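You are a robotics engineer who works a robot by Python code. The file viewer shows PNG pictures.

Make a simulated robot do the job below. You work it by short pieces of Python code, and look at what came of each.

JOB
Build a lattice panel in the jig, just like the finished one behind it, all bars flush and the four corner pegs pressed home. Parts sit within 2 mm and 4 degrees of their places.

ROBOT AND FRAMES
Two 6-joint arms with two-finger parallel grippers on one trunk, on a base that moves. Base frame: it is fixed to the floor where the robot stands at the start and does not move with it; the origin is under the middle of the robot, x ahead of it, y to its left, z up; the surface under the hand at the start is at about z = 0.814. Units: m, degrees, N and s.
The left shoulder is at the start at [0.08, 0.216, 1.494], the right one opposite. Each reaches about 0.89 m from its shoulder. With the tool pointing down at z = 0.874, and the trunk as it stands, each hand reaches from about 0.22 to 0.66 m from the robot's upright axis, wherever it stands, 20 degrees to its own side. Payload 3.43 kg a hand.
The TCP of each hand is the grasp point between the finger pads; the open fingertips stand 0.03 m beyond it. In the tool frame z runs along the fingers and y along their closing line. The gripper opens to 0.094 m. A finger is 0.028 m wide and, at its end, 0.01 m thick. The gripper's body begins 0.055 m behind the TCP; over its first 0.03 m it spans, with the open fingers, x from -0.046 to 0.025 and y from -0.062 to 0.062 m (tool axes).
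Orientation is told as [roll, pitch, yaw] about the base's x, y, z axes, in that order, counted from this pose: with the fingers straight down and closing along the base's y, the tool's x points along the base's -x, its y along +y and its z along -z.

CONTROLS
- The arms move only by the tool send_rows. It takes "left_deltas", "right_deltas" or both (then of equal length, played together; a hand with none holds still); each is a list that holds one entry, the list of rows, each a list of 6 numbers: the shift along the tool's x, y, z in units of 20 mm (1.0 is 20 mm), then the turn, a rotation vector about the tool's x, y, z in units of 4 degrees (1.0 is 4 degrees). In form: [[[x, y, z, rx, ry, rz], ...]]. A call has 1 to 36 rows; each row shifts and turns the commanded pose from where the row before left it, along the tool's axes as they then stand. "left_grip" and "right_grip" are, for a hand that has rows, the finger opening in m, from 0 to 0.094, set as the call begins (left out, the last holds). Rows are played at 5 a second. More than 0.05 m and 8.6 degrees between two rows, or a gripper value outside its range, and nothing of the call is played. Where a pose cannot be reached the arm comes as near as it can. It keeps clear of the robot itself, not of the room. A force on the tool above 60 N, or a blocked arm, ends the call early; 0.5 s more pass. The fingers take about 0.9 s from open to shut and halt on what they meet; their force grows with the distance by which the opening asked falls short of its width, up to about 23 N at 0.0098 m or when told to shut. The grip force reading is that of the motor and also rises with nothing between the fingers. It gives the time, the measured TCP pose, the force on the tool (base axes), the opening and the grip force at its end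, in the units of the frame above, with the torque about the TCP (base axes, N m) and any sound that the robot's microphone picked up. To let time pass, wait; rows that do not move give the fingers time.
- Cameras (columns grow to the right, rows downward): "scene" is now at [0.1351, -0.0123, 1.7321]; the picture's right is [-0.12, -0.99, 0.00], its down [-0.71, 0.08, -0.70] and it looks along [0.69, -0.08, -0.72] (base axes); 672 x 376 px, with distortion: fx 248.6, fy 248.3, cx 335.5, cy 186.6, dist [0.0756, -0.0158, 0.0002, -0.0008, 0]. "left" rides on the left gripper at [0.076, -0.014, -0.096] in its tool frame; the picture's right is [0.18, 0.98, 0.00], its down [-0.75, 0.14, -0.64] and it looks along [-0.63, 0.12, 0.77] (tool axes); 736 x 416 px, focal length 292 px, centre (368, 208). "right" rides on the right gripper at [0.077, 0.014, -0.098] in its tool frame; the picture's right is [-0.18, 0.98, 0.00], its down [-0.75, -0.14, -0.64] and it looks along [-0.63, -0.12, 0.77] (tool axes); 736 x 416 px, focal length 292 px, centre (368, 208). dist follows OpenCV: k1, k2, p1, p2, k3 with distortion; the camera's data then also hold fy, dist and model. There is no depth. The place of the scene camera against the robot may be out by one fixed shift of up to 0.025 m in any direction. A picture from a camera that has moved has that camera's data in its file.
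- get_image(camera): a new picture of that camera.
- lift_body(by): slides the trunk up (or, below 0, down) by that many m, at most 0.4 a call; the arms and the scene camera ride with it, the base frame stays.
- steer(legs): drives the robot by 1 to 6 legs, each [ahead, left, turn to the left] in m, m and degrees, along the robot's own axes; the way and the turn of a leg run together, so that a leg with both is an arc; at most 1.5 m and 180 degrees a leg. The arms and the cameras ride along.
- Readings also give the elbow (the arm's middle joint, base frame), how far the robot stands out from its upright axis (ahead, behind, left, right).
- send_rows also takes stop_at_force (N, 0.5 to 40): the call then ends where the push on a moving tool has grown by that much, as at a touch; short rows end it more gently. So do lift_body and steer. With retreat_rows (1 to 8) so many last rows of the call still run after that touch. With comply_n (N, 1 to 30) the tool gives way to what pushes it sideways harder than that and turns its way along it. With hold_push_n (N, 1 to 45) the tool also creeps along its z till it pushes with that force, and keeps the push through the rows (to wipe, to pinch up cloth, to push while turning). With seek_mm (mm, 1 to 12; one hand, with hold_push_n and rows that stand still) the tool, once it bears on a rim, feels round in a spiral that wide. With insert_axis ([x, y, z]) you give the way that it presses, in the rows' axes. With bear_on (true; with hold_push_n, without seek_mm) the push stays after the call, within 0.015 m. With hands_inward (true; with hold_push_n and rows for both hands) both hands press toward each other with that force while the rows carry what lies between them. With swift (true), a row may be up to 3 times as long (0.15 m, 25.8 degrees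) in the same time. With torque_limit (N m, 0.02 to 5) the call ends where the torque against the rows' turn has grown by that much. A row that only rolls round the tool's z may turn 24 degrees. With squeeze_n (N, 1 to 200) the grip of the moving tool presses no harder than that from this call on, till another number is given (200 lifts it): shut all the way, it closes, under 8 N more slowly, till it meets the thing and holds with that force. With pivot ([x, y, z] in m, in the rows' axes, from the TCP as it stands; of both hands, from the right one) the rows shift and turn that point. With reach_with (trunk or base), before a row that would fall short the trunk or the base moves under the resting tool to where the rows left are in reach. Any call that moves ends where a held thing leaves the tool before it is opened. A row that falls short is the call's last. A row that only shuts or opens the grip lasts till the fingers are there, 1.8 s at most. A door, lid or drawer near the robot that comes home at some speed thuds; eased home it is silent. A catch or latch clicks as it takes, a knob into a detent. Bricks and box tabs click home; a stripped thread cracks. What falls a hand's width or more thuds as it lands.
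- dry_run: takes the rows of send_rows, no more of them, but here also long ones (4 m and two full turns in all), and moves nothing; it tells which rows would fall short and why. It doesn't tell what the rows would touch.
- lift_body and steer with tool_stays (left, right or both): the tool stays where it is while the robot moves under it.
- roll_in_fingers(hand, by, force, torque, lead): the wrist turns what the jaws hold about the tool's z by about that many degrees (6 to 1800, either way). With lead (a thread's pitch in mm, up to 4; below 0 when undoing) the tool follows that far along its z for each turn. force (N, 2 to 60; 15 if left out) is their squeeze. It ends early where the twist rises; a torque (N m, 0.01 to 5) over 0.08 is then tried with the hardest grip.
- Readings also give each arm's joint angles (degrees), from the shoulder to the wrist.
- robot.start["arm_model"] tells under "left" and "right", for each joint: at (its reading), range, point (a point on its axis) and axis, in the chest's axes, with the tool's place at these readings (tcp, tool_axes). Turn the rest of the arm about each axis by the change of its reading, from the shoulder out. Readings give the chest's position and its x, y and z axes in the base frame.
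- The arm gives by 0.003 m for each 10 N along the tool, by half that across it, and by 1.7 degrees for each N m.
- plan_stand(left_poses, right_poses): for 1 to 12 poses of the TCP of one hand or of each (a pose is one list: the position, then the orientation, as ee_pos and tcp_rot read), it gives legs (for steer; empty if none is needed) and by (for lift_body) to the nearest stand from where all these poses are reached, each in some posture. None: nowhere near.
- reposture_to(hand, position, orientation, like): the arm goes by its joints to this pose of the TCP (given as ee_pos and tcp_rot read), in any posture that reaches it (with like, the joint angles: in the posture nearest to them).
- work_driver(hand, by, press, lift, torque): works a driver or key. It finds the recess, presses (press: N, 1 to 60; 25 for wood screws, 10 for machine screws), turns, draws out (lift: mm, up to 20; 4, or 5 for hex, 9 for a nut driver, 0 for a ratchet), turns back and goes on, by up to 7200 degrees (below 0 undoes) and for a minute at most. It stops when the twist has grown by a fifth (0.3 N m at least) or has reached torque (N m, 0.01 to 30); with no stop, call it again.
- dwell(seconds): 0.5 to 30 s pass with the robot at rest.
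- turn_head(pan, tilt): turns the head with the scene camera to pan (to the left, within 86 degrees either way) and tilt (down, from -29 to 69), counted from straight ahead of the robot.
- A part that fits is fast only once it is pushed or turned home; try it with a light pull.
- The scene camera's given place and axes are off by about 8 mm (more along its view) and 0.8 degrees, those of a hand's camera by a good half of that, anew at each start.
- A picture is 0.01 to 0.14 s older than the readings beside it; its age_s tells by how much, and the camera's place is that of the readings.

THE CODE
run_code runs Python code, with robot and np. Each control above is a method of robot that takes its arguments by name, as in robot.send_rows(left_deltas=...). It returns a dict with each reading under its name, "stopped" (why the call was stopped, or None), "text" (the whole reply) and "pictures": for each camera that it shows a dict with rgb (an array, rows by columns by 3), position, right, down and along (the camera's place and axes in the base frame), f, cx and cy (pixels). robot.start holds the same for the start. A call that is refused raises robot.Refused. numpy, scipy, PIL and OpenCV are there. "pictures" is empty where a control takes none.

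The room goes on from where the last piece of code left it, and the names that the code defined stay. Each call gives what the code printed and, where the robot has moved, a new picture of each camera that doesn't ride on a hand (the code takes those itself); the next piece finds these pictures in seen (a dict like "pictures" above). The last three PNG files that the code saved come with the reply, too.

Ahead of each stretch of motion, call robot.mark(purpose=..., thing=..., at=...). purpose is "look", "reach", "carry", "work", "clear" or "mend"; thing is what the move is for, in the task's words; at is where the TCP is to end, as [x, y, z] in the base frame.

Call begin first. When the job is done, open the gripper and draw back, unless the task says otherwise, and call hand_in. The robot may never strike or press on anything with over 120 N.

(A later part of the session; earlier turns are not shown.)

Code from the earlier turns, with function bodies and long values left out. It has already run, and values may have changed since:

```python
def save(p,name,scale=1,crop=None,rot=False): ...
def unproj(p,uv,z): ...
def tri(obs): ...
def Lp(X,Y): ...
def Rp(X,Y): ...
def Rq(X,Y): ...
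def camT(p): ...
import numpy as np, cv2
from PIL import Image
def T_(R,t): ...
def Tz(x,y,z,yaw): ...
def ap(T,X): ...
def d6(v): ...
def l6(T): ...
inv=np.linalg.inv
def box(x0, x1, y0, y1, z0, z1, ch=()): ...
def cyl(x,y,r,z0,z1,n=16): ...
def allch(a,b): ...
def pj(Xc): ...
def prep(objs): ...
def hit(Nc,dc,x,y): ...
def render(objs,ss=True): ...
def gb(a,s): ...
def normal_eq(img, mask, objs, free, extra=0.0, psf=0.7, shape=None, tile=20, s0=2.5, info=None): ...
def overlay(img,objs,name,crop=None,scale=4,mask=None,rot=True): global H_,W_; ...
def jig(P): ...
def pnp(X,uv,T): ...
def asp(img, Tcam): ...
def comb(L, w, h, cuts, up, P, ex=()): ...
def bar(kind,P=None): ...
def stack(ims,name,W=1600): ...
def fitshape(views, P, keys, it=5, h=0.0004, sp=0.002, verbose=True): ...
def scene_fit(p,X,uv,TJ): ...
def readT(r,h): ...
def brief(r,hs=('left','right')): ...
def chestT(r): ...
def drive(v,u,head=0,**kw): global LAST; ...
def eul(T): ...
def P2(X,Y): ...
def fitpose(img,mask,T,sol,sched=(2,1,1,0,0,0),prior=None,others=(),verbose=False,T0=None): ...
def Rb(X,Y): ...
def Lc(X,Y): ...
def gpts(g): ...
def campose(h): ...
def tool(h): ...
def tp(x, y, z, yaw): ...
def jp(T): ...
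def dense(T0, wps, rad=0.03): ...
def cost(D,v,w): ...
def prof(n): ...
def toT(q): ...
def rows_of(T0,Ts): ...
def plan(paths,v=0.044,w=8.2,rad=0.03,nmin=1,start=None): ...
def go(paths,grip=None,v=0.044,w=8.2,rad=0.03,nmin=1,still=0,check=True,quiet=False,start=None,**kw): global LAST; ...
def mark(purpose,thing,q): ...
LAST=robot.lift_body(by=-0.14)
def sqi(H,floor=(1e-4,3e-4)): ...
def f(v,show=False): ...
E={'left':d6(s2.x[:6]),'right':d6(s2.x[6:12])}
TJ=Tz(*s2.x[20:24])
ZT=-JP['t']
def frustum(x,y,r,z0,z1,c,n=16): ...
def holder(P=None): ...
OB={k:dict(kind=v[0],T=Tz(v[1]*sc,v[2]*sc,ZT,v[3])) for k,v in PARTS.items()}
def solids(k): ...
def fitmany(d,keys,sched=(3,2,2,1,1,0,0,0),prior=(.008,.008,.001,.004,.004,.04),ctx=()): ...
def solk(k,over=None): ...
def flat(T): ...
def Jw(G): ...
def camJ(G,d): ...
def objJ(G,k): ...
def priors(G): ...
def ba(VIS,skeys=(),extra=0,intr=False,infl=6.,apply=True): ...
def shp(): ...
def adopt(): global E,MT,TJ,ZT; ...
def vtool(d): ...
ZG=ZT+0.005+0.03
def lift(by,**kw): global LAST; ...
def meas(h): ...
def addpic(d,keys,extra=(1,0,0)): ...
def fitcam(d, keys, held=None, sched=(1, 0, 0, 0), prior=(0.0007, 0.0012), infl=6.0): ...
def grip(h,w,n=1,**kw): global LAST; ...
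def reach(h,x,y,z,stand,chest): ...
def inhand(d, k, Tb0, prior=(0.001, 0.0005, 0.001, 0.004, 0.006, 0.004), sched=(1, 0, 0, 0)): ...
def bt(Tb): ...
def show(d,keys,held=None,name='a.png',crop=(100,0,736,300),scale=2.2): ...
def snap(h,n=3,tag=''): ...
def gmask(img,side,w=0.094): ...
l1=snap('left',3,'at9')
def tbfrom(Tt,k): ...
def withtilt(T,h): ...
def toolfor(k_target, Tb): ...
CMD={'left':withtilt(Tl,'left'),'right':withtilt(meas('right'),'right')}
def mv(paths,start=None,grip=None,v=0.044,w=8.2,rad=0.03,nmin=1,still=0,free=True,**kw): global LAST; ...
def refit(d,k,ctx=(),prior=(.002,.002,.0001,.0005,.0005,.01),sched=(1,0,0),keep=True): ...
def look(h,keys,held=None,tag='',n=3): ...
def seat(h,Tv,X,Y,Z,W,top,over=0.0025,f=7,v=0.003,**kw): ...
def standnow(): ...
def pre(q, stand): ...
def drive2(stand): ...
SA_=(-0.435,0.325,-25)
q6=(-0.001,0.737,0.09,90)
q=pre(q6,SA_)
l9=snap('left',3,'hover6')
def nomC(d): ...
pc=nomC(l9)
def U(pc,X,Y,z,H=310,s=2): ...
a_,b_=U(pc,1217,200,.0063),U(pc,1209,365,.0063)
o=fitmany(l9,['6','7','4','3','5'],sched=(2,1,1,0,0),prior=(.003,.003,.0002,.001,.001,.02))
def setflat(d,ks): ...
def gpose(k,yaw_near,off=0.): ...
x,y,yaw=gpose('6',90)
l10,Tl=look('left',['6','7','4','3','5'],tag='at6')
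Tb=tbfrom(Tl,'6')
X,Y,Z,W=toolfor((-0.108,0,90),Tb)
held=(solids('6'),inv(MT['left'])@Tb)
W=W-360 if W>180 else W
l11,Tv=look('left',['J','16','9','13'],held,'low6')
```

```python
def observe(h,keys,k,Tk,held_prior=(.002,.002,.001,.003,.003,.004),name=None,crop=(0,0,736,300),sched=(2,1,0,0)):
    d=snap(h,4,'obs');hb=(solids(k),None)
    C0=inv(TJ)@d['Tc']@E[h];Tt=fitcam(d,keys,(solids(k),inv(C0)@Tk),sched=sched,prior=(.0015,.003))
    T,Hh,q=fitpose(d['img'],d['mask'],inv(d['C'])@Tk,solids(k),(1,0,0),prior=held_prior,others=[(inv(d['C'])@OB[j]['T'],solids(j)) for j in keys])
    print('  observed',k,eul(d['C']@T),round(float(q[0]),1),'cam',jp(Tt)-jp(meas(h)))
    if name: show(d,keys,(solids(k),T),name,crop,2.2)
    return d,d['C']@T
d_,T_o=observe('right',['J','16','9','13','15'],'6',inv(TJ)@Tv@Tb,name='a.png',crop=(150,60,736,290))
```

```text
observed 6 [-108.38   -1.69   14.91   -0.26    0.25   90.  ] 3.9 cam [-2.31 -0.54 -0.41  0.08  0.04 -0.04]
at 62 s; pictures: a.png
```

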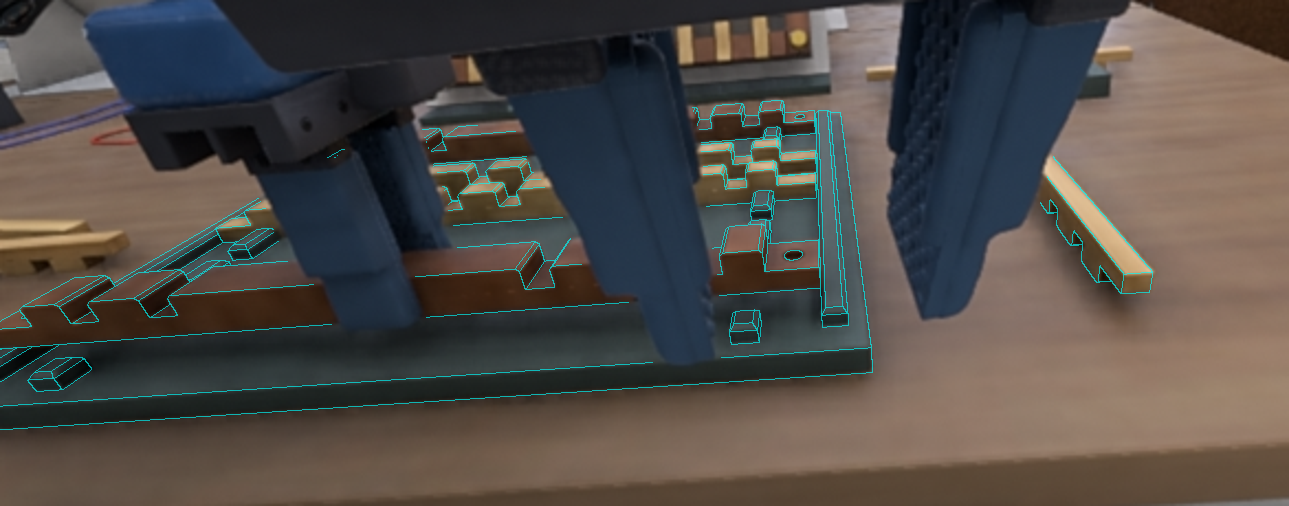

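```python
r=seat('left',Tv,X-0.0001,Y+0.0007,Z,W,0.0105)
l12,Tv=look('left',['J','16','9','13'],held,'seat6');print('bar',eul(inv(TJ)@Tv@Tb))
d_,T_o=observe('right',['J','16','9','13','15'],'6',inv(TJ)@Tv@Tb)
```

```text
left rows 8 at [-108.87    3.39   35.93    0.04    0.02  -90.02] -cmd [-1.98  0.13  2.55  0.04  0.02 -0.04] F [2.8, -0.4, 2.3] M [0.08, -0.03, -0.03] w 0.0214 q [-46  26   0  68   0 -94 -19]
  look seat6 [-108.86    3.69   36.15    0.09    0.03  -89.9 ] meas [-108.87    3.39   35.93    0.04    0.02  -90.02] q 6.6 13734
bar [-108.8     1.36    0.22   -0.09    0.03   90.1 ]
  observed 6 [-107.93    0.21    0.07   -0.55    0.02   89.97] 4.1 cam [-2.31 -0.78 -0.61  0.07  0.03 -0.06]
at 63 s; pictures: scene
```

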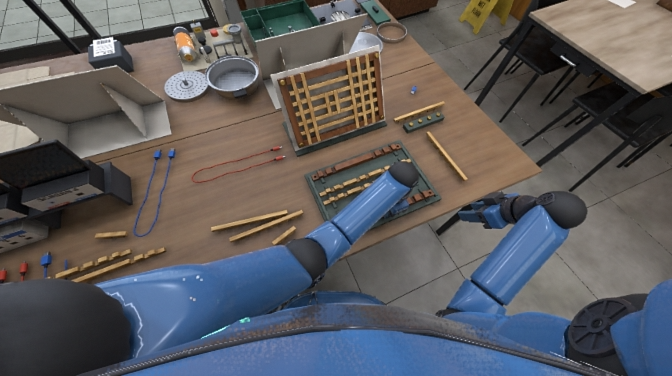

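```python
OB['6']['T']=Tz(-0.1083,0.0002,0,90)
mark('clear','second frame rail',(X,Y,0.085))
grip('left',0.036)
x,y,yaw=gpose('1',-90);print(x,y,yaw)
mark('reach','plain long bar',(x,y,ZG))
r=mv({'left':[(X,Y,0.085,W),(-0.03,0.5,0.09,-86),(x,y,0.09,yaw),(x,y,0.07,yaw)]},rad=0.04)
l13=snap('left',3,'hover1');pc=nomC(l13)
Image.fromarray(overlay(l13['img'],[(inv(l13['C'])@OB[k]['T'],solids(k)) for k in('1','2','7')],None,crop=(0,0,736,310),scale=2,mask=l13['mask'])).save('a.png')
```

```text
grip left 0.0357 0.1 F [-0.8, -0.1, -0.8] M [-0.01, 0.0, -0.01] None 
-0.09031423148013099 0.9797130762735947 -81.6
DRY: left hand would fall short: row 15, 16, 17, 18, 19, 20, 21, 22, 23, 24, 25, 26 (row 15: the arm would meet the robot's body; short by 0.036 m and 0.0 degrees; another posture of the arm reaches the last pose; with reach_with the robot looks for a place from which the rows are in reach)
Traceback (most recent call last):
  File "code48", line 7, in <module>
    r=mv({'left':[(X,Y,0.085,W),(-0.03,0.5,0.09,-86),(x,y,0.09,yaw),(x,y,0.07,yaw)]},rad=0.04)
  File "code41", line 10, in mv
    if 'every row is in reach' not in t or 'short' in t: print('DRY:',t); raise RuntimeError('not in reach')
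                                                                          ^^^^^^^^^^^^^^^^^^^^^^^^^^^^^^^^^^
RuntimeError: not in reach
at 65 s; pictures: scene
```

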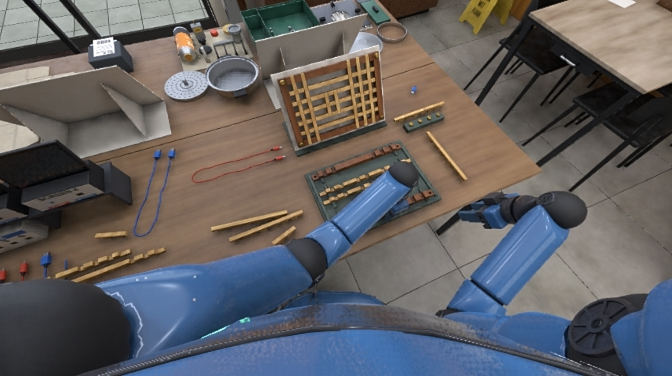

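```python
def shoulder(h): return ap(standnow(),[0.08,0.2156 if h=='left' else -0.2156,0])[:2]
def swing(h,a,b,z=0.09,rmin=0.345,n=7,turn=(0.0,1.0)):
    # waypoints between a and b (x,y,yaw), pushed out to rmin from the shoulder
    S=shoulder(h);out=[]
    for t in np.linspace(0,1,n+2)[1:-1]:
        p=(1-t)*np.array(a[:2])+t*np.array(b[:2]);r=np.linalg.norm(p-S)
        r2=(r**6+rmin**6*np.sin(np.pi*t)**0.5)**(1/6);p=S+(p-S)*r2/r
        s=np.clip((t-turn[0])/(turn[1]-turn[0]),0,1);out.append((p[0],p[1],z,a[2]+(b[2]-a[2])*s))
    return out
print(np.round(swing('left',(X,Y,W),(x,y,yaw)),3))
r=mv({'left':[(X,Y,0.085,W)]+swing('left',(X,Y,W),(x,y,yaw))+[(x,y,0.09,yaw),(x,y,0.07,yaw)]},rad=0.05)
l13=snap('left',3,'hover1');pc=nomC(l13)
Image.fromarray(overlay(l13['img'],[(inv(l13['C'])@OB[k]['T'],solids(k)) for k in('1','2','7')],None,crop=(0,0,736,310),scale=2,mask=l13['mask'])).save('a.png')
```

```text
[[ -0.099   0.11    0.09  -88.95 ]
 [ -0.067   0.195   0.09  -87.9  ]
 [  0.012   0.292   0.09  -86.85 ]
 [  0.071   0.497   0.09  -85.8  ]
 [  0.007   0.688   0.09  -84.75 ]
 [ -0.063   0.78    0.09  -83.7  ]
 [ -0.087   0.869   0.09  -82.65 ]]
left rows 27 at [-90.47 980.91  72.89  -0.05   0.14 -81.7 ] -cmd [-0.16  1.2   2.89 -0.05  0.14 -0.1 ] F [-0.4, -0.1, 0.2] M [0.01, -0.03, 0.02] w 0.0357 q [  95   29    0   69    0  -98 -151]
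at 70 s; pictures: scene, a.png
```

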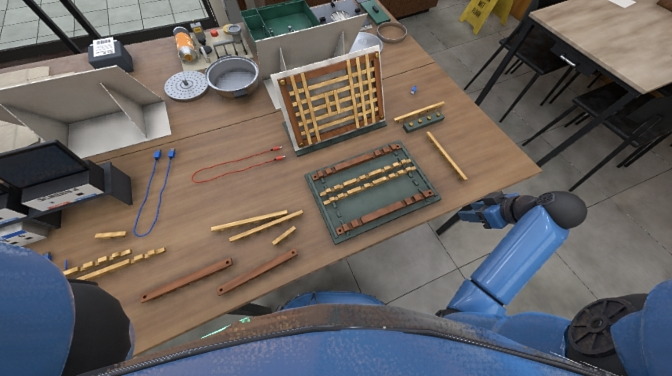

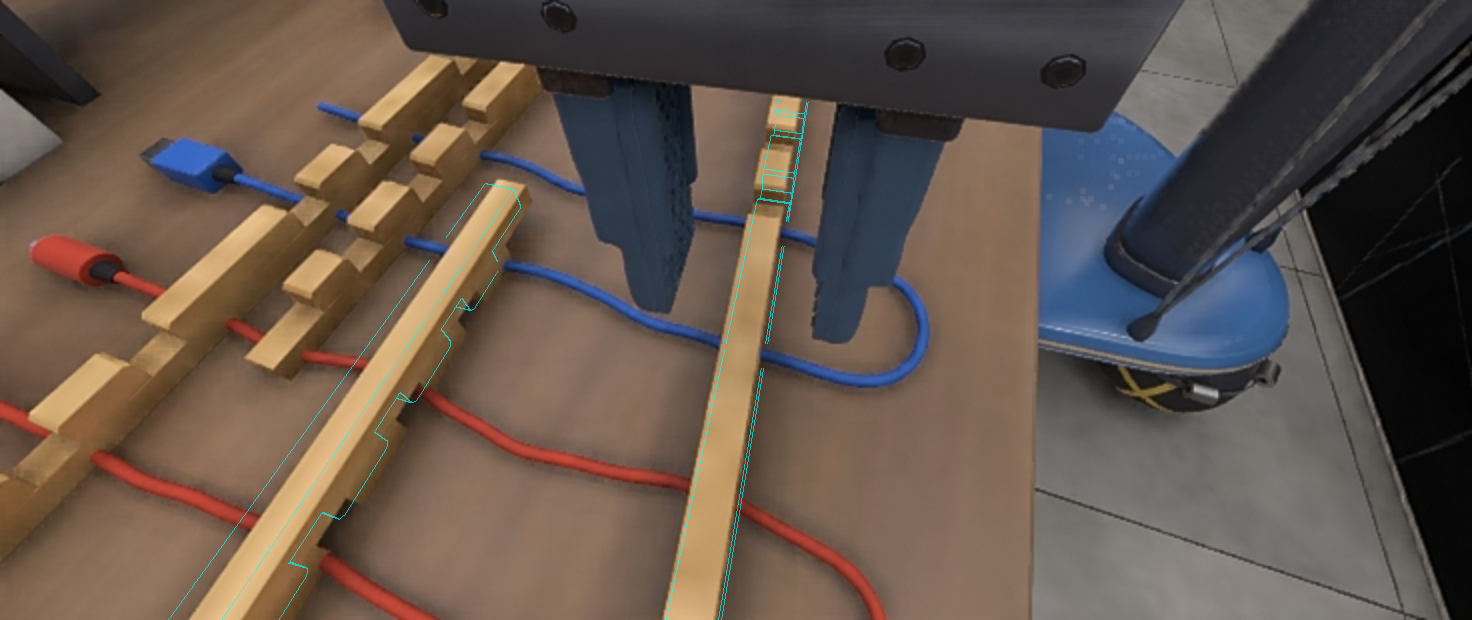

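```python
print([U(pc,*a,-0.012).round(4) for a in ((690,336),(800,368),(660,480),(780,535),(720,216))])
a_=U(pc,766,215,.0063);print(a_);OB['1']['T']=Tz(a_[0],a_[1],ZT,98.4)@Tz(0.0565,0,0,0)
a_,b_=U(pc,511,183,.0063),U(pc,225,615,.0063);w_=np.degrees(np.arctan2(*(b_-a_)[1::-1]));OB['2']['T']=Tz(a_[0],a_[1],ZT,w_)@Tz(0.119,0,0,0)
o=fitmany(l13,['1','2','3','4'],sched=(2,1,1,0,0),prior=(.003,.003,.002,.005,.01,.02))
o=fitmany(l13,['1','2','3','4'],sched=(2,1,1,0,0),prior=(.003,.003,.0002,.001,.001,.02))
Image.fromarray(overlay(l13['img'],o,None,crop=(200,0,736,290),scale=2.4,mask=l13['mask'])).save('a.png')
```

```text
[array([-0.0682,  0.9764, -0.012 ]), array([-0.1078,  0.9752, -0.012 ]), array([-0.0774,  1.0233, -0.012 ]), array([-0.1155,  1.0255, -0.012 ]), array([-0.0596,  0.9224, -0.012 ])]
[-0.0809  0.9299  0.0063]
  hover1 left 1 [-89.69 986.47 -13.61   0.45  -0.28  99.09]
  hover1 left 2 [   9.62 1065.    -15.91   -0.62    1.     93.86]
  hover1 left 3 [ 94.11 944.77 -14.42  -0.84  -0.56  90.51]
  hover1 left 4 [ 60.   855.6  -15.12   0.76   0.39 -89.67]
  hover1 left 1 [-89.32 985.83 -14.44   0.04  -0.09  99.07]
  hover1 left 2 [   8.19 1065.14  -14.22   -0.04    0.04   94.56]
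  hover1 left 3 [ 94.02 944.42 -14.54  -0.14  -0.04  89.88]
  hover1 left 4 [ 59.03 855.46 -14.44   0.08   0.01 -90.08]
at 70 s; pictures: a.png
```

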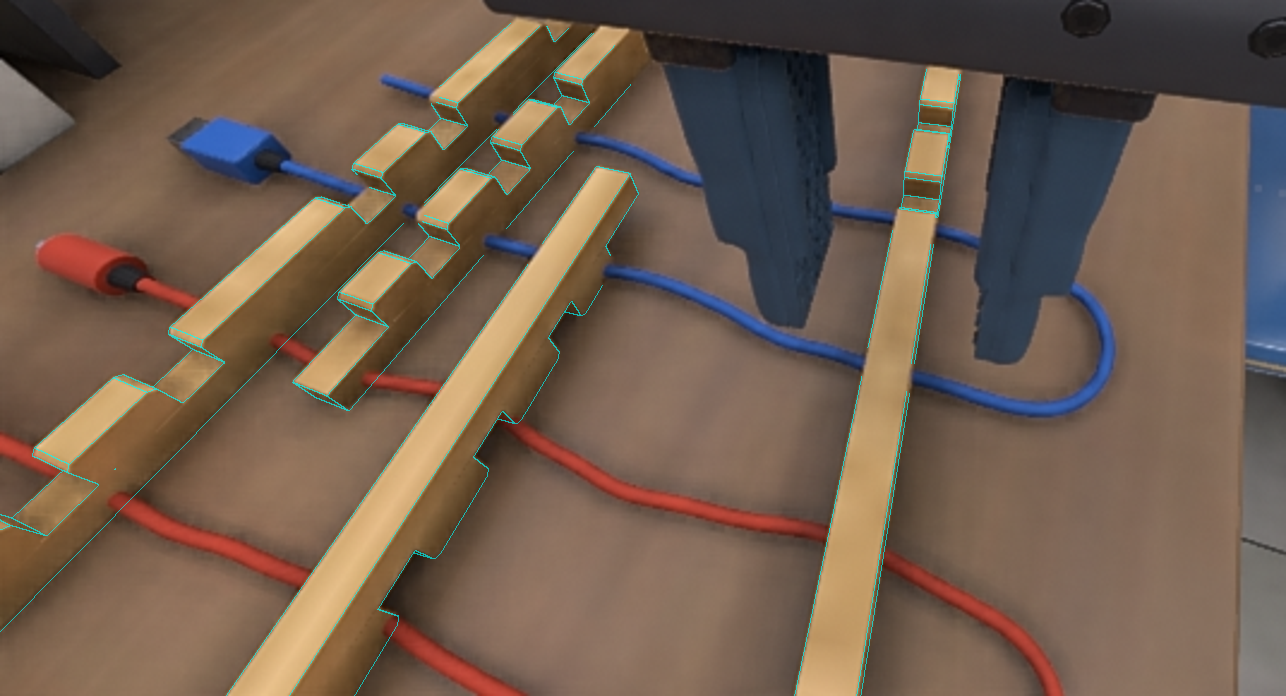

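```python
setflat(l13,['1','2','3','4'])
x,y,yaw=gpose('1',-90,0.014);Tl=TJ@l13['C']@inv(MT['left'])
r=mv({'left':[(x,y,0.05,yaw),(x,y,ZG+0.001,yaw)]},start={'left':Tl},v=0.018,grip={'left':0.03})
l14,Tl=look('left',['1','2','3','4'],tag='at1');Tb=tbfrom(Tl,'1');print(bt(Tb))
grip('left',0.0);OB['1']['moved']=True
X,Y,Z,W=toolfor((-0.07,0,90),Tb);print(X,Y,Z,W);held=(solids('1'),inv(MT['left'])@Tb)
mark('carry','plain long bar',(X,Y,Z))
r=mv({'left':[(x,y,0.085,yaw)]+swing('left',(x,y,yaw),(X,Y,W))+[(X,Y,0.085,W),(X,Y,Z+0.015,W)]},rad=0.035)
JK=['J','16','9','13','6']
l15,Tv=look('left',JK,held,'low1');print('bar',eul(inv(TJ)@Tv@Tb),bt(inhand(l15,'1',Tb,prior=(.001,.0005,.0003,.002,.004,.004))[0]))
d_,T_o=observe('right',JK+['15'],'1',inv(TJ)@Tv@Tb,name='a.png',crop=(150,60,736,290))
```

```text
left rows 5 at [-92.25 999.09  20.42  -0.18   0.03 -81.19] -cmd [-0.81  0.33  0.64 -0.18  0.03 -0.36] F [0.0, 0.0, 0.2] M [0.0, -0.01, 0.0] w 0.0294 q [  95   34    0   52    0  -86 -152]
  look at1 [-91.47 999.63  20.57  -0.09  -0.04 -81.24] meas [-92.25 999.09  20.42  -0.18   0.03 -81.19] q 8.0 13241
[ 13.94   0.   -34.64   0.    -0.04 180.  ]
grip left 0.0115 22.7 F [0.2, -0.7, 0.5] M [0.01, -0.01, 0.02] None 
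-0.07 0.01394 0.03464 -90
left rows 28 at [-71.54  12.49  50.08  -0.01  -0.07 -90.01] -cmd [-1.54 -1.45  0.44 -0.01 -0.07 -0.01] F [-0.6, -0.6, 0.1] M [0.04, -0.02, 0.01] w 0.0115 q [-42  26   0  70   0 -96 -23]
  look low1 [-71.97  13.85  49.74   0.07  -0.07 -89.95] meas [-71.54  12.49  50.08  -0.01  -0.07 -90.01] q 5.7 18067
bar [-71.92  -0.13  15.11  -0.07   0.03  90.05] [  13.65    0.12  -34.9     0.12    0.03 -180.  ]
  observed 1 [-70.85  -0.33  15.19  -0.79   0.04  90.14] 5.9 cam [-2.54 -0.74 -0.66  0.1  -0.02 -0.05]
at 79 s; pictures: scene, a.png
```

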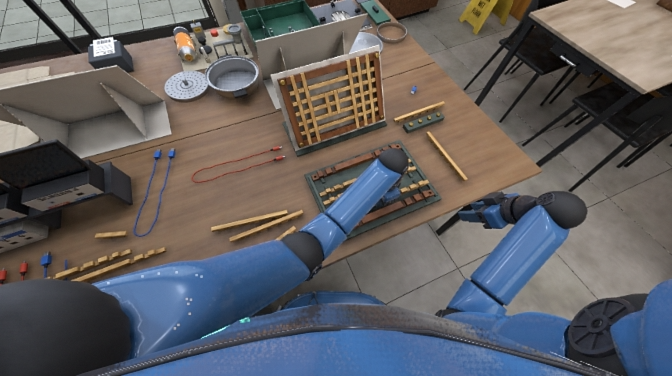

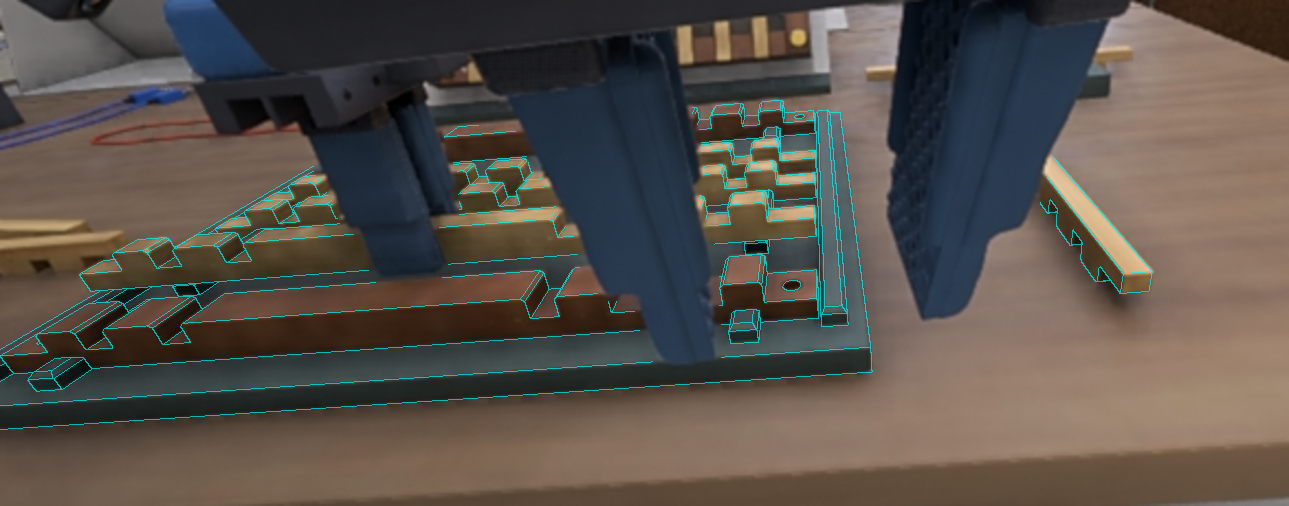

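```python
r=seat('left',Tv,X,Y+0.0001,Z,W,0.0105)
l16,Tv=look('left',JK,held,'seat1');print('bar',eul(inv(TJ)@Tv@Tb))
d_,T_o=observe('right',JK+['15'],'1',inv(TJ)@Tv@Tb)
```

```text
left rows 8 at [-69.58  12.63  35.54  -0.19   0.03 -89.98] -cmd [-1.17 -1.14  3.38 -0.19  0.03  0.07] F [-0.4, 0.7, 0.1] M [0.07, -0.01, -0.03] w 0.0115 q [-42  26   0  67   0 -93 -23]
STOP/NOTE: stopped in row 8 (left hand): the force on the tool changed by as much as was asked; the commanded pose now lies on the row's line, as far along as the tool got ["stopped in row 8 (left hand): the force on the tool changed by as much as was asked; the commanded pose now lies on the row's line, as far along as the tool got"]
  look seat1 [-69.9   13.72  36.19  -0.02  -0.01 -89.96] meas [-69.58  12.63  35.54  -0.19   0.03 -89.98] q 5.5 18279
bar [-69.9   -0.23   1.55   0.02  -0.03  90.04]
  observed 1 [-69.88  -0.64   2.25  -0.49   0.53  89.85] 6.0 cam [-1.57 -1.09 -0.81  0.02  0.01  0.01]
at 81 s; pictures: scene
```

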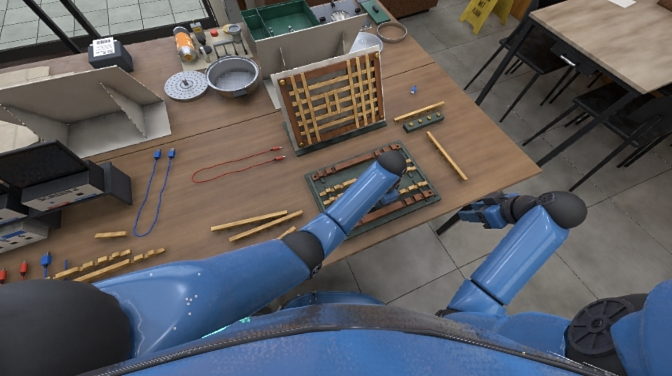

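```python
mark('clear','plain long bar',(X,Y,0.085))
grip('left',0.026)
OB['1']['T']=Tz(-0.07,-0.0003,0,90)
d_,T_o=observe('right',JK+['15'],'1',OB['1']['T'])
assert abs(T_o[2,3])<0.0015
JK.append('1')
x,y,yaw=gpose('4',90,0.04);print(x,y,yaw)
mark('reach','second plain long bar',(x,y,ZG))
r=mv({'left':[(X,Y,0.085,W)]+swing('left',(X,Y,W),(x,y,yaw))+[(x,y,0.09,yaw),(x,y,0.06,yaw)]},rad=0.04)
l17=snap('left',3,'hover4');pc=nomC(l17)
o=fitmany(l17,['4','3','5'],sched=(2,1,0,0),prior=(.003,.003,.0002,.001,.001,.02))
Image.fromarray(overlay(l17['img'],o,None,crop=(0,0,600,290),scale=2,mask=l17['mask'])).save('a.png')
```

```text
grip left 0.0264 0.1 F [-0.1, -0.5, 0.1] M [-0.03, 0.03, 0.02] None 
  observed 1 [-70.47  -0.32   0.58  -0.58   0.14  89.75] 6.2 cam [-1.63 -0.86 -0.62 -0.01  0.01  0.01]
0.058976087227638446 0.8154641773153832 89.91887338458052
left rows 26 at [ 61.11 813.99  60.71  -0.26  -0.1   89.84] -cmd [ 2.13 -1.47  0.71 -0.26 -0.1  -0.08] F [0.2, 1.0, 0.2] M [0.03, 0.0, -0.01] w 0.0264 q [  70   19    0   83    0 -102   45]
  hover4 left 4 [ 58.4  856.46 -14.13   0.02   0.03 -90.07]
  hover4 left 3 [ 93.36 946.01 -14.14  -0.    -0.    89.92]
  hover4 left 5 [164.52 808.05 -14.08  -0.02  -0.06  71.18]
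at 87 s; pictures: scene, a.png
```

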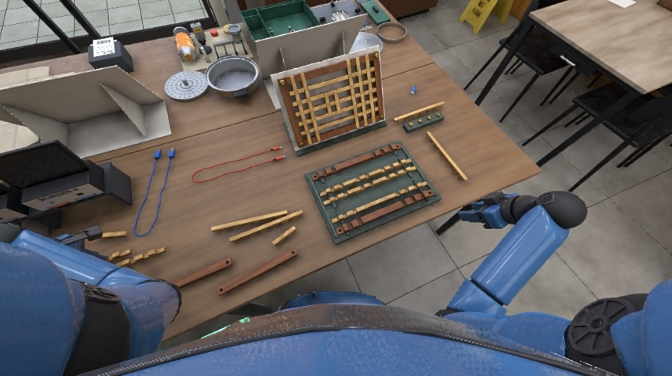

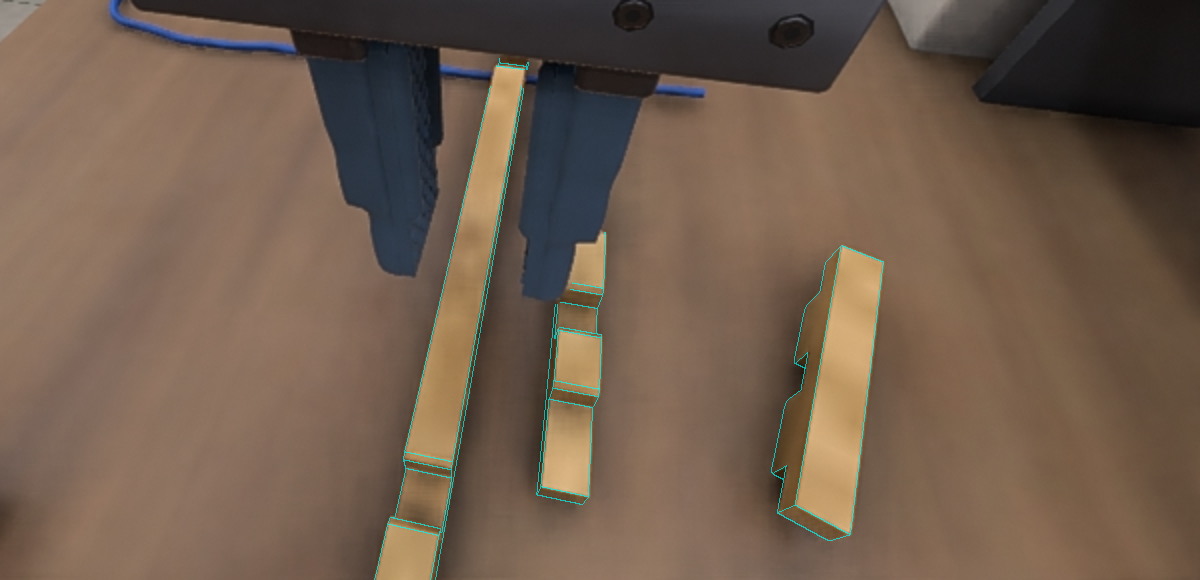

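```python
setflat(l17,['4','3','5'])
x,y,yaw=gpose('4',90,0.04);Tl=TJ@l17['C']@inv(MT['left'])
r=mv({'left':[(x,y,0.045,yaw),(x,y,ZG,yaw)]},start={'left':Tl},v=0.015)
l18,Tl=look('left',['4','3','5'],tag='at4');Tb=tbfrom(Tl,'4');print(bt(Tb))
grip('left',0.0);OB['4']['moved']=True
X,Y,Z,W=toolfor((0.07,0,90),Tb);print(X,Y,Z,W);held=(solids('4'),inv(MT['left'])@Tb)
mark('carry','second plain long bar',(X,Y,Z))
r=mv({'left':[(x,y,0.085,yaw),(0.04,0.66,0.09,68),(0.04,0.55,0.09,30),(0.045,0.42,0.09,-30),(0.05,0.28,0.09,-66),(X,Y+0.05,0.09,W),(X,Y,0.08,W),(X,Y,Z+0.015,W)]},rad=0.035)
l19,Tv=look('left',JK,held,'low4');print('bar',eul(inv(TJ)@Tv@Tb),bt(inhand(l19,'4',Tb,prior=(.001,.0005,.0003,.002,.004,.004))[0]))
d_,T_o=observe('right',JK+['15'],'4',inv(TJ)@Tv@Tb)
show(l19,JK,held,crop=(0,0,736,300),scale=1.8)
```

```text
left rows 4 at [ 59.66 816.38  21.15  -0.24  -0.07  89.8 ] -cmd [ 2.92 -1.18  0.74 -0.24 -0.07 -0.21] F [-0.6, 0.5, -0.7] M [-0.01, -0.03, 0.02] w 0.0264 q [ 70  18   0  76   0 -95  45]
  look at4 [ 59.44 816.02  21.45  -0.23  -0.14  89.82] meas [ 59.66 816.38  21.15  -0.24  -0.07  89.8 ] q 6.9 8581
[ 40.35   0.   -35.6    0.    -0.13 180.  ]
grip left 0.0114 23.2 F [0.8, 0.4, 1.4] M [0.03, 0.0, 0.03] None 
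0.06999999999999999 0.040350000000000004 0.0356 -90
left rows 29 at [ 69.92  42.28  53.48   0.02   0.1  -90.17] -cmd [-0.08  1.93  2.88  0.02  0.1  -0.17] F [-1.3, -0.2, -0.7] M [0.04, 0.02, 0.0] w 0.0114 q [-27  36   0  54   0 -90 -38]
  look low4 [ 70.35  42.68  53.5    0.26   0.06 -90.15] meas [ 69.92  42.28  53.48   0.02   0.1  -90.17] q 5.6 21259
bar [70.4   2.36 17.87 -0.26 -0.19 89.85] [ 40.13   0.02 -36.25   0.33   0.16 179.98]
  observed 4 [69.58  2.1  16.89 -0.29 -0.17 89.68] 6.6 cam [-2.15 -0.95 -0.91  0.02  0.03 -0.04]
at 95 s; pictures: scene, a.png
```

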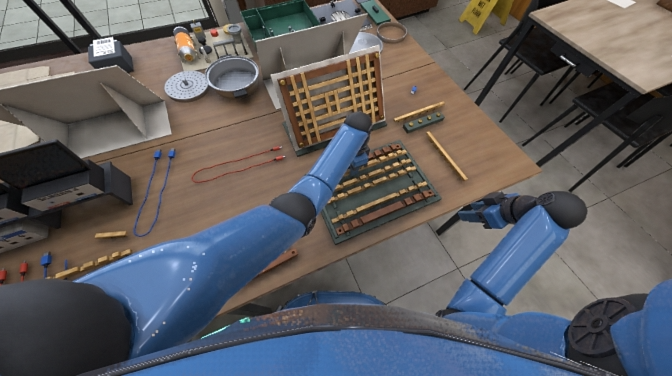

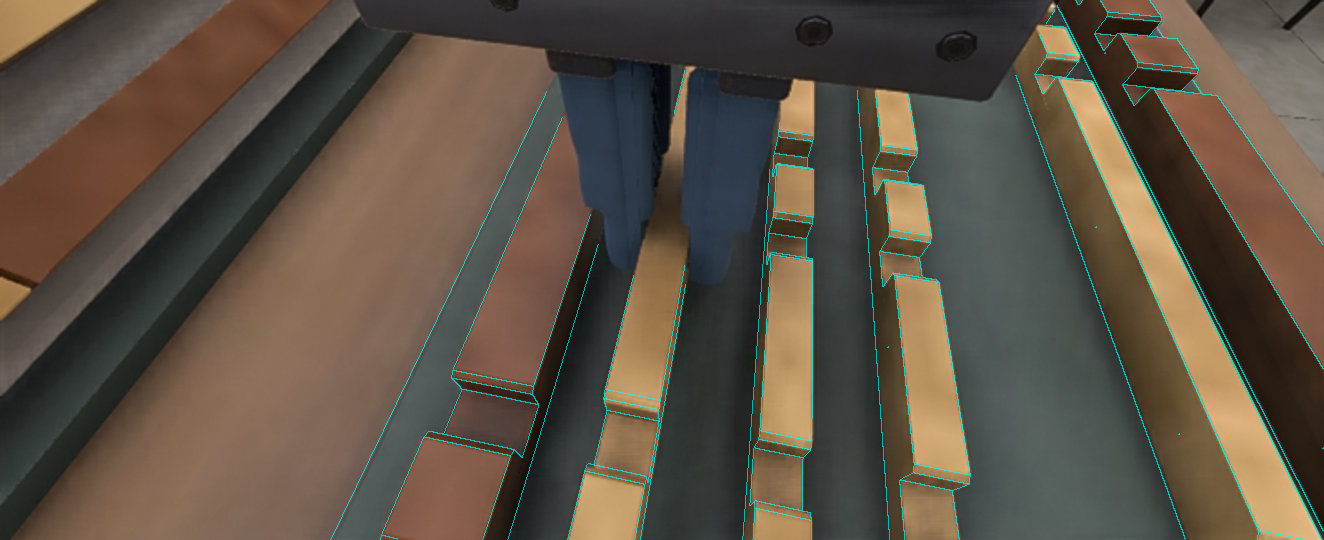

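```python
r=seat('left',Tv,X,Y,Z,W,0.0105,over=0.002)
l20,Tv=look('left',JK,held,'seat4');print('bar',eul(inv(TJ)@Tv@Tb))
d_,T_o=observe('right',JK+['15'],'4',inv(TJ)@Tv@Tb)
```

```text
left rows 9 at [ 69.87  39.06  37.88   0.02  -0.26 -90.14] -cmd [ 0.23  0.56  6.47  0.02 -0.26 -0.29] F [-1.0, 0.8, 0.5] M [0.08, 0.01, 0.07] w 0.0114 q [-27  37   0  49   0 -86 -38]
STOP/NOTE: stopped in row 8 (left hand): the force on the tool changed by as much as was asked; the commanded pose now lies on the row's line, as far along as the tool got ["stopped in row 8 (left hand): the force on the tool changed by as much as was asked; the commanded pose now lies on the row's line, as far along as the tool got"]
  look seat4 [ 70.    39.91  38.35   0.17  -0.3  -90.02] meas [ 69.87  39.06  37.88   0.02  -0.26 -90.14] q 5.7 21085
bar [70.09 -0.62  2.96 -0.17  0.17 89.98]
  observed 4 [69.52 -0.74  2.45 -0.33  0.64 90.  ] 6.0 cam [-2.17 -0.83 -0.71 -0.01  0.07 -0.05]
at 97 s; pictures: scene
```

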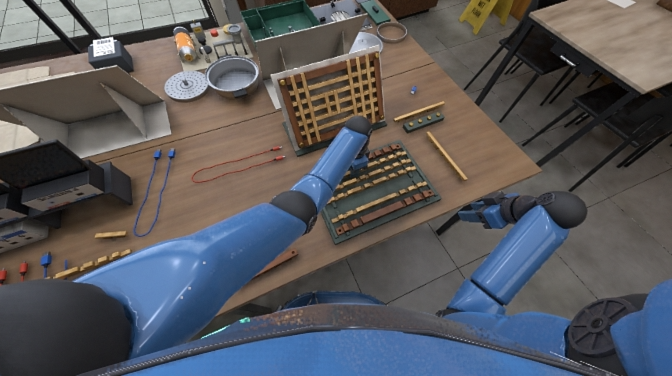

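```python
mark('clear','second plain long bar',(X,Y,0.085))
grip('left',0.026)
OB['4']['T']=Tz(0.07,-0.0005,0,90)
d_,T_o=observe('right',JK+['15'],'4',OB['4']['T'],name='a.png',crop=(150,100,600,290))
```

```text
grip left 0.0261 0.1 F [-0.2, -0.6, 0.1] M [0.01, 0.01, -0.01] None 
  observed 4 [69.16 -0.9   0.41 -0.11  0.07 89.89] 8.5 cam [-2.2  -0.9  -0.73  0.    0.05 -0.03]
at 98 s; pictures: scene, a.png
```

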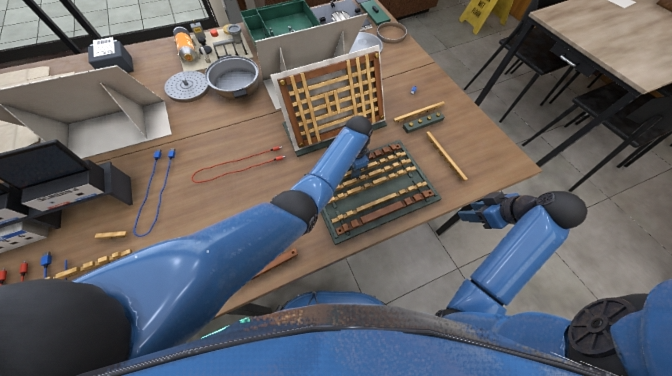

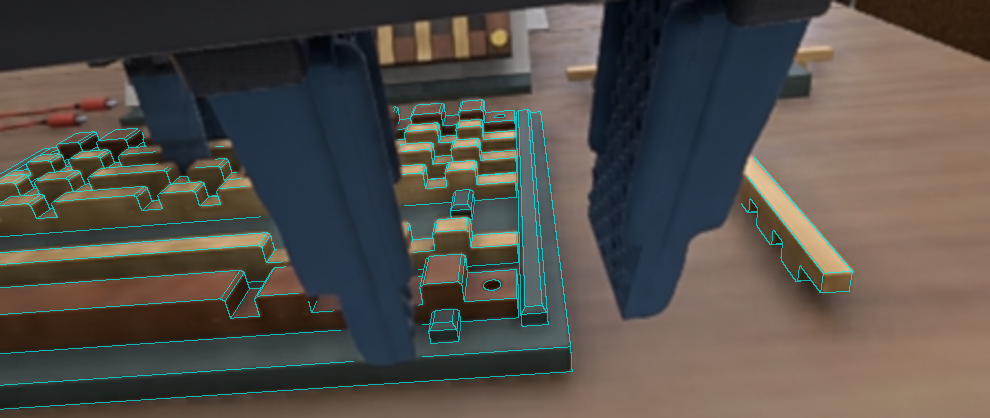

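```python
OB['4']['T']=Tz(0.0699,-0.0007,0,90);JK.append('4')
x,y,yaw=gpose('3',-90,-0.02);print(x,y,yaw)
mark('reach','third long bar with middle notches',(x,y,ZG))
r=mv({'left':[(X,Y,0.085,W),(x,y,0.09,yaw),(x,y,0.06,yaw)]},rad=0.04)
l21=snap('left',3,'hover3');pc=nomC(l21)
o=fitmany(l21,['3','5','2'],sched=(2,1,0,0),prior=(.003,.003,.0002,.001,.001,.02))
Image.fromarray(overlay(l21['img'],o,None,crop=(100,0,736,290),scale=1.8,mask=l21['mask'])).save('a.png')
```

```text
0.09333224117571479 0.9260072405376636 -90.08021669042301
left rows 24 at [ 90.21 926.35  63.53   0.09   0.05 -90.16] -cmd [-3.12  0.34  3.53  0.09  0.05 -0.08] F [0.5, -0.3, 0.7] M [-0.02, 0.0, 0.02] w 0.0261 q [  75   38    0   51    0  -90 -140]
  hover3 left 3 [ 92.59 944.76 -14.41   0.02  -0.05  89.88]
  hover3 left 5 [162.88 806.99 -14.05  -0.    -0.    71.22]
  hover3 left 2 [   6.85 1065.35  -14.19    0.     -0.02   94.47]
at 103 s; pictures: scene, a.png
```

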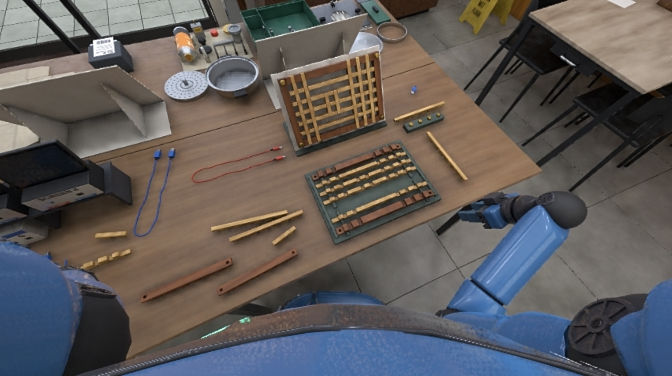

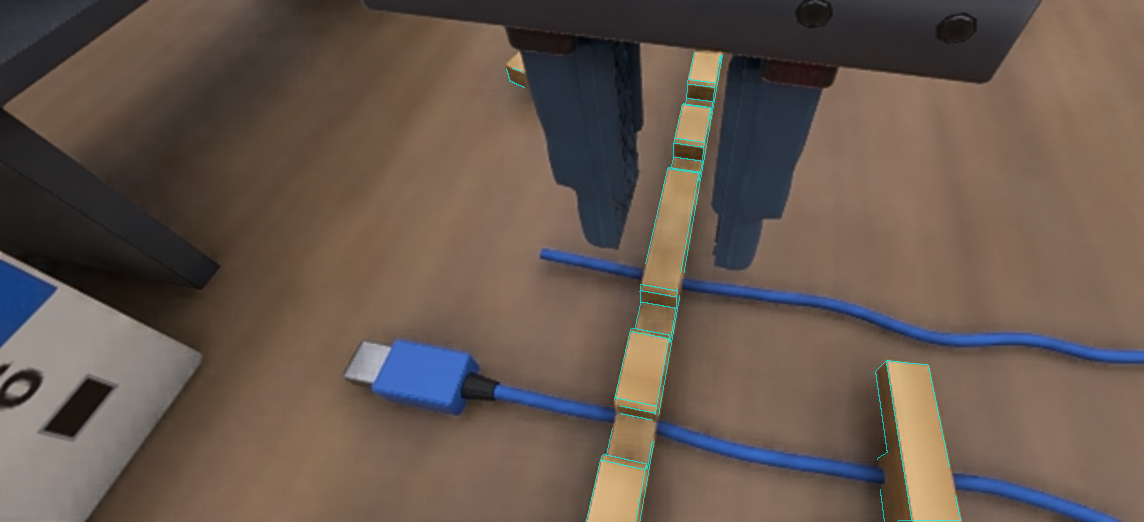

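```python
setflat(l21,['3','5','2'])
x,y,yaw=gpose('3',-90,-0.02);Tl=TJ@l21['C']@inv(MT['left'])
r=mv({'left':[(x,y,0.045,yaw),(x,y,ZG+0.002,yaw)]},start={'left':Tl},v=0.015)
l22,Tl=look('left',['3','2'],tag='at3');Tb=tbfrom(Tl,'3');print(bt(Tb))
grip('left',0.0);OB['3']['moved']=True
X,Y,Z,W=toolfor((-0.035,0,90),Tb);print(X,Y,Z,W);held=(solids('3'),inv(MT['left'])@Tb)
mark('carry','third long bar with middle notches',(X,Y,Z))
r=mv({'left':[(x,y,0.085,yaw),(0.06,0.5,0.09,-90),(X,Y,0.085,W),(X,Y,Z+0.015,W)]},rad=0.04)
l23,Tv=look('left',JK,held,'low3');print('bar',eul(inv(TJ)@Tv@Tb),bt(inhand(l23,'3',Tb,prior=(.001,.0005,.0003,.002,.004,.004))[0]))
d_,T_o=observe('right',JK+['15'],'3',inv(TJ)@Tv@Tb)
show(l23,JK,held,crop=(0,0,736,300),scale=1.6)
```

```text
left rows 4 at [ 94.75 923.91  24.88   0.13   0.14 -90.04] -cmd [-0.14 -0.59  4.59  0.13  0.14  0.  ] F [-0.3, 0.3, 0.4] M [0.03, -0.02, 0.02] w 0.0261 q [  75   41    0   40    0  -80 -140]
  look at3 [ 93.97 924.9   24.19   0.17   0.19 -90.15] meas [ 94.75 923.91  24.88   0.13   0.14 -90.04] q 6.5 5071
[-19.72   0.   -38.31   0.     0.19 180.  ]
grip left 0.0115 22.8 F [0.3, 0.3, 0.2] M [-0.01, -0.02, 0.0] None 
-0.034999999999999996 -0.019719999999999998 0.038310000000000004 -90
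left rows 26 at [-32.   -18.64  50.2    0.23   0.13 -90.04] -cmd [ 3.    1.08 -3.11  0.23  0.13 -0.04] F [0.7, 0.1, -0.5] M [-0.01, 0.02, 0.0] w 0.0114 q [-40  36   0  54   0 -89 -26]
  look low3 [-32.74 -18.64  49.57   0.27   0.07 -90.01] meas [-32.   -18.64  50.2    0.23   0.13 -90.04] q 7.0 25938
bar [-32.56   1.13  11.29  -0.27   0.12  89.99] [-19.95   0.06 -38.1    0.32   0.19 179.93]
  observed 3 [-31.63   1.27  11.36  -0.67   0.01  90.04] 5.1 cam [-2.15 -0.94 -0.84  0.03  0.03 -0.04]
at 111 s; pictures: scene, a.png
```

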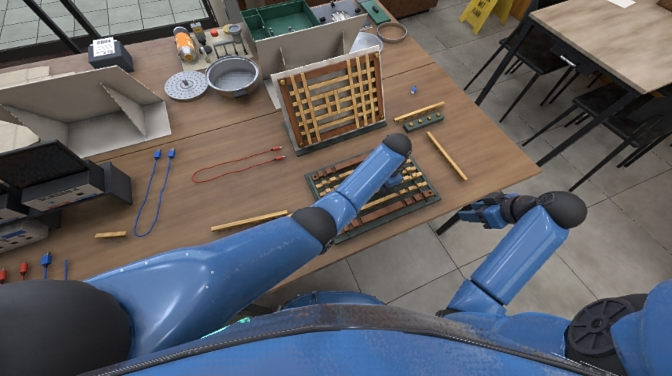

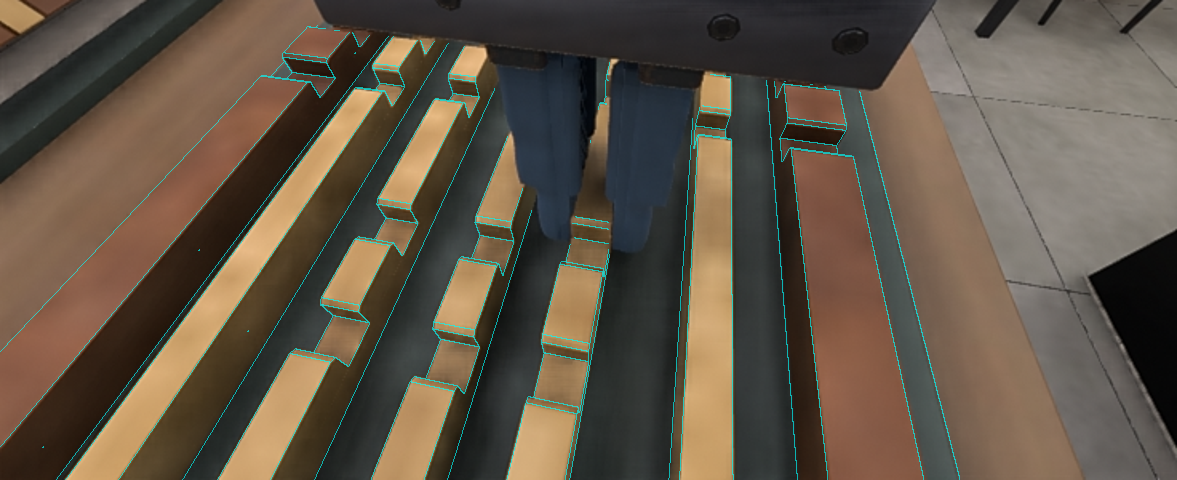

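```python
r=seat('left',Tv,X,Y,Z,W,0.0103,over=0.001)
l24,Tv=look('left',JK,held,'seat3');print('bar',eul(inv(TJ)@Tv@Tb))
d_,T_o=observe('right',JK+['15'],'3',inv(TJ)@Tv@Tb)
```

```text
left rows 7 at [-34.68 -21.32  39.15   0.18   0.13 -90.01] -cmd [ 1.83 -0.79 -1.12  0.18  0.13 -0.02] F [0.1, 0.2, -0.9] M [0.0, -0.03, 0.02] w 0.0114 q [-40  36   0  51   0 -87 -25]
  look seat3 [-34.93 -20.67  38.09   0.33   0.21 -89.96] meas [-34.68 -21.32  39.15   0.18   0.13 -90.01] q 9.9 25220
bar [-34.72  -0.81  -0.15  -0.33  -0.02  90.04]
  observed 3 [-35.37  -0.11   1.01  -0.68   0.05  89.9 ] 7.2 cam [-2.11 -0.9  -0.82  0.01  0.04 -0.04]
at 113 s; pictures: scene
```

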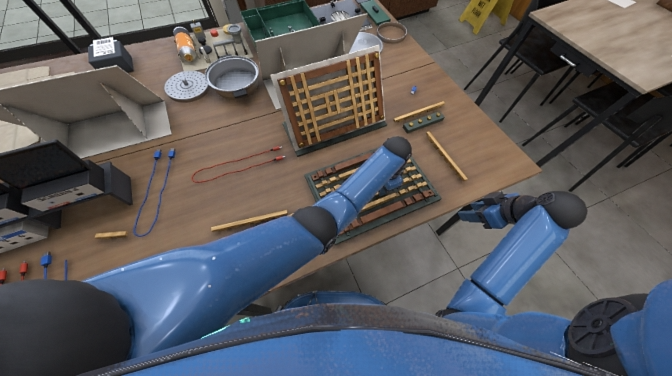

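```python
mark('clear','third long bar with middle notches',(X,Y,0.085))
grip('left',0.026)
OB['3']['T']=Tz(-0.035,-0.0004,0,90);JK.append('3')
d_=snap('right',4,'obs7');fitcam(d_,JK+['15'],sched=(2,1,0,0),prior=(.0015,.003));o=fitmany(d_,JK[1:],sched=(0,0),prior=(.001,.0005,.001,.001,.003,.002),ctx=['J'])
x,y,yaw=gpose('10',-90);print(x,y,yaw);ZC=0.0303
mark('reach','cross bar',(x,y,ZC))
r=mv({'left':[(X,Y,0.085,W),(x,y,0.092,yaw)]},rad=0.04)
l25=snap('left',3,'hover10');Tl=fitcam(l25,['11','12','8','J'])
o=fitmany(l25,['10','11','12','8'],sched=(3,2,1,0,0),prior=(.005,.005,.0002,.001,.001,.02))
Image.fromarray(overlay(l25['img'],o,None,crop=(0,0,600,290),scale=2,mask=l25['mask'])).save('a.png')
```

```text
grip left 0.0261 0.1 F [0.3, -0.3, -0.3] M [0.0, 0.0, 0.0] None 
  obs7 right 16 [108.09  -0.44  -0.66  -0.01   0.02  90.05]
  obs7 right 9 [ 0.06 -0.01  0.05 -0.05  0.07 89.86]
  obs7 right 13 [34.95 -0.48 -0.06 -0.03  0.04 89.95]
  obs7 right 6 [-108.38   -0.1     0.14   -0.14    0.03   89.96]
  obs7 right 1 [-70.26  -0.24   0.25  -0.1    0.06  89.89]
  obs7 right 4 [69.6  -0.86  0.2  -0.02  0.05 89.97]
  obs7 right 3 [-35.4   -0.35   0.25  -0.04   0.06  89.95]
0.041 0.412 -98.79999999999998
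left rows 13 at [ 40.32 411.73  93.62   0.16   0.33 -98.44] -cmd [-0.68 -0.27  1.62  0.16  0.33  0.36] F [0.5, 0.1, -0.4] M [0.03, 0.0, 0.0] w 0.0261 q [  12   -3    0  117    0 -114  -85]
  hover10 left 10 [ 41.54 416.3  -13.84   0.     0.01  80.67]
  hover10 left 11 [  3.53 378.75 -14.41   0.02   0.03  89.79]
  hover10 left 12 [-49.94 335.75 -14.08   0.03  -0.   106.15]
  hover10 left 8 [-120.56  435.24  -13.83    0.11    0.05   94.28]
at 116 s; pictures: scene, a.png
```

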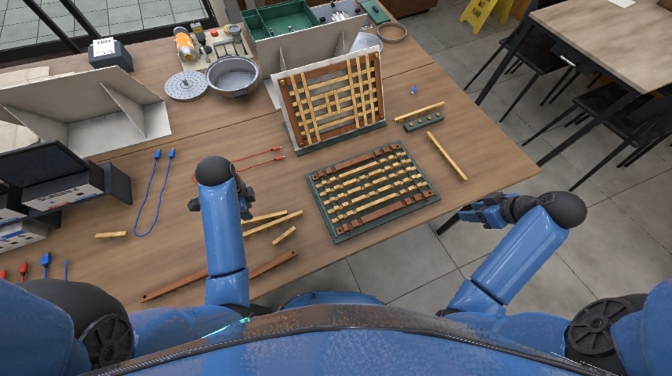

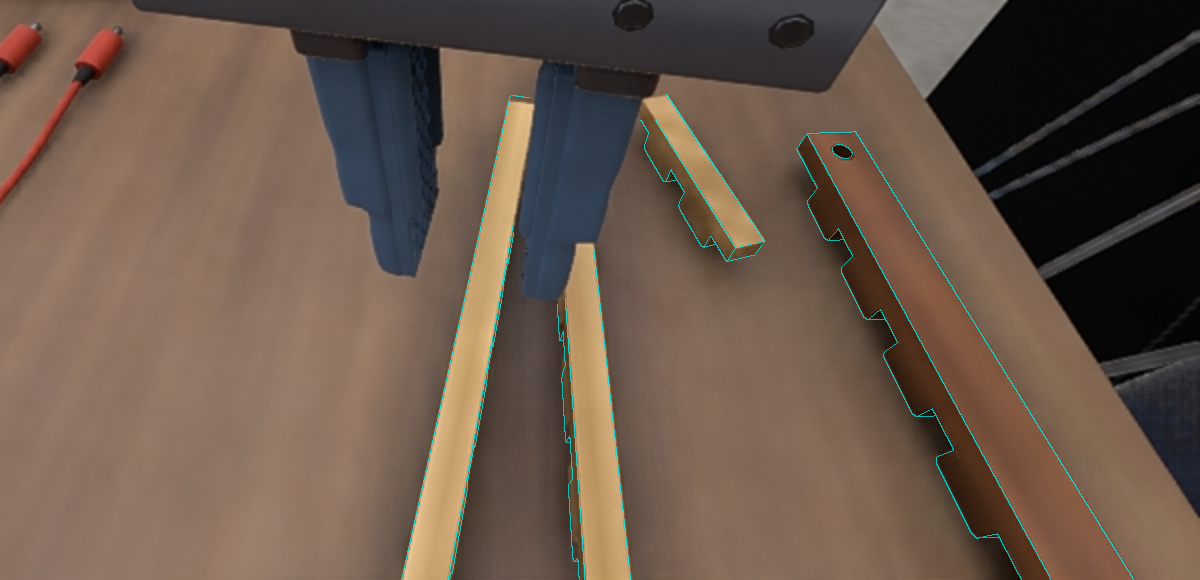

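```python
for k,v in {'16':(108.1,-0.25,90.05),'9':(0.1,0.1,89.95),'13':(35,-0.4,90),'6':(-108.3,0.1,90),'1':(-70.1,-0.25,89.95),'4':(69.8,-0.7,90),'3':(-35.1,-0.35,90)}.items(): OB[k]['T']=Tz(v[0]/1e3,v[1]/1e3,0,v[2])
setflat(l25,['10'])
OB['10']['T']=OB['10']['T']@Tz(0.002,0,0,0)
o=fitmany(l1,['10','11','12'],sched=(2,1,0,0,0),prior=(.005,.005,.0002,.001,.001,.02))
im1=overlay(l1['img'],o,None,crop=(0,0,300,290),scale=2.5,mask=l1['mask'])
setflat(l1,['10'])
o=fitmany(l25,['10'],sched=(0,0,0),prior=(.005,.005,.0002,.001,.001,.02),ctx=['11'])
im2=overlay(l25['img'],o,None,crop=(290,200,390,270),scale=8,mask=None)
stack([im1,im2],'a.png');Image.open('a.png').save('a.png')
```

```text
at9 left 10 [ 42.11 419.27 -13.98   0.19   0.    80.71]
  at9 left 11 [  3.07 373.18 -14.55   0.16  -0.05  89.74]
  at9 left 12 [-50.1  335.65 -14.12   0.11   0.01 106.38]
  hover10 left 10 [ 41.91 418.47 -13.93   0.03  -0.02  80.69]
at 116 s; pictures: a.png
```

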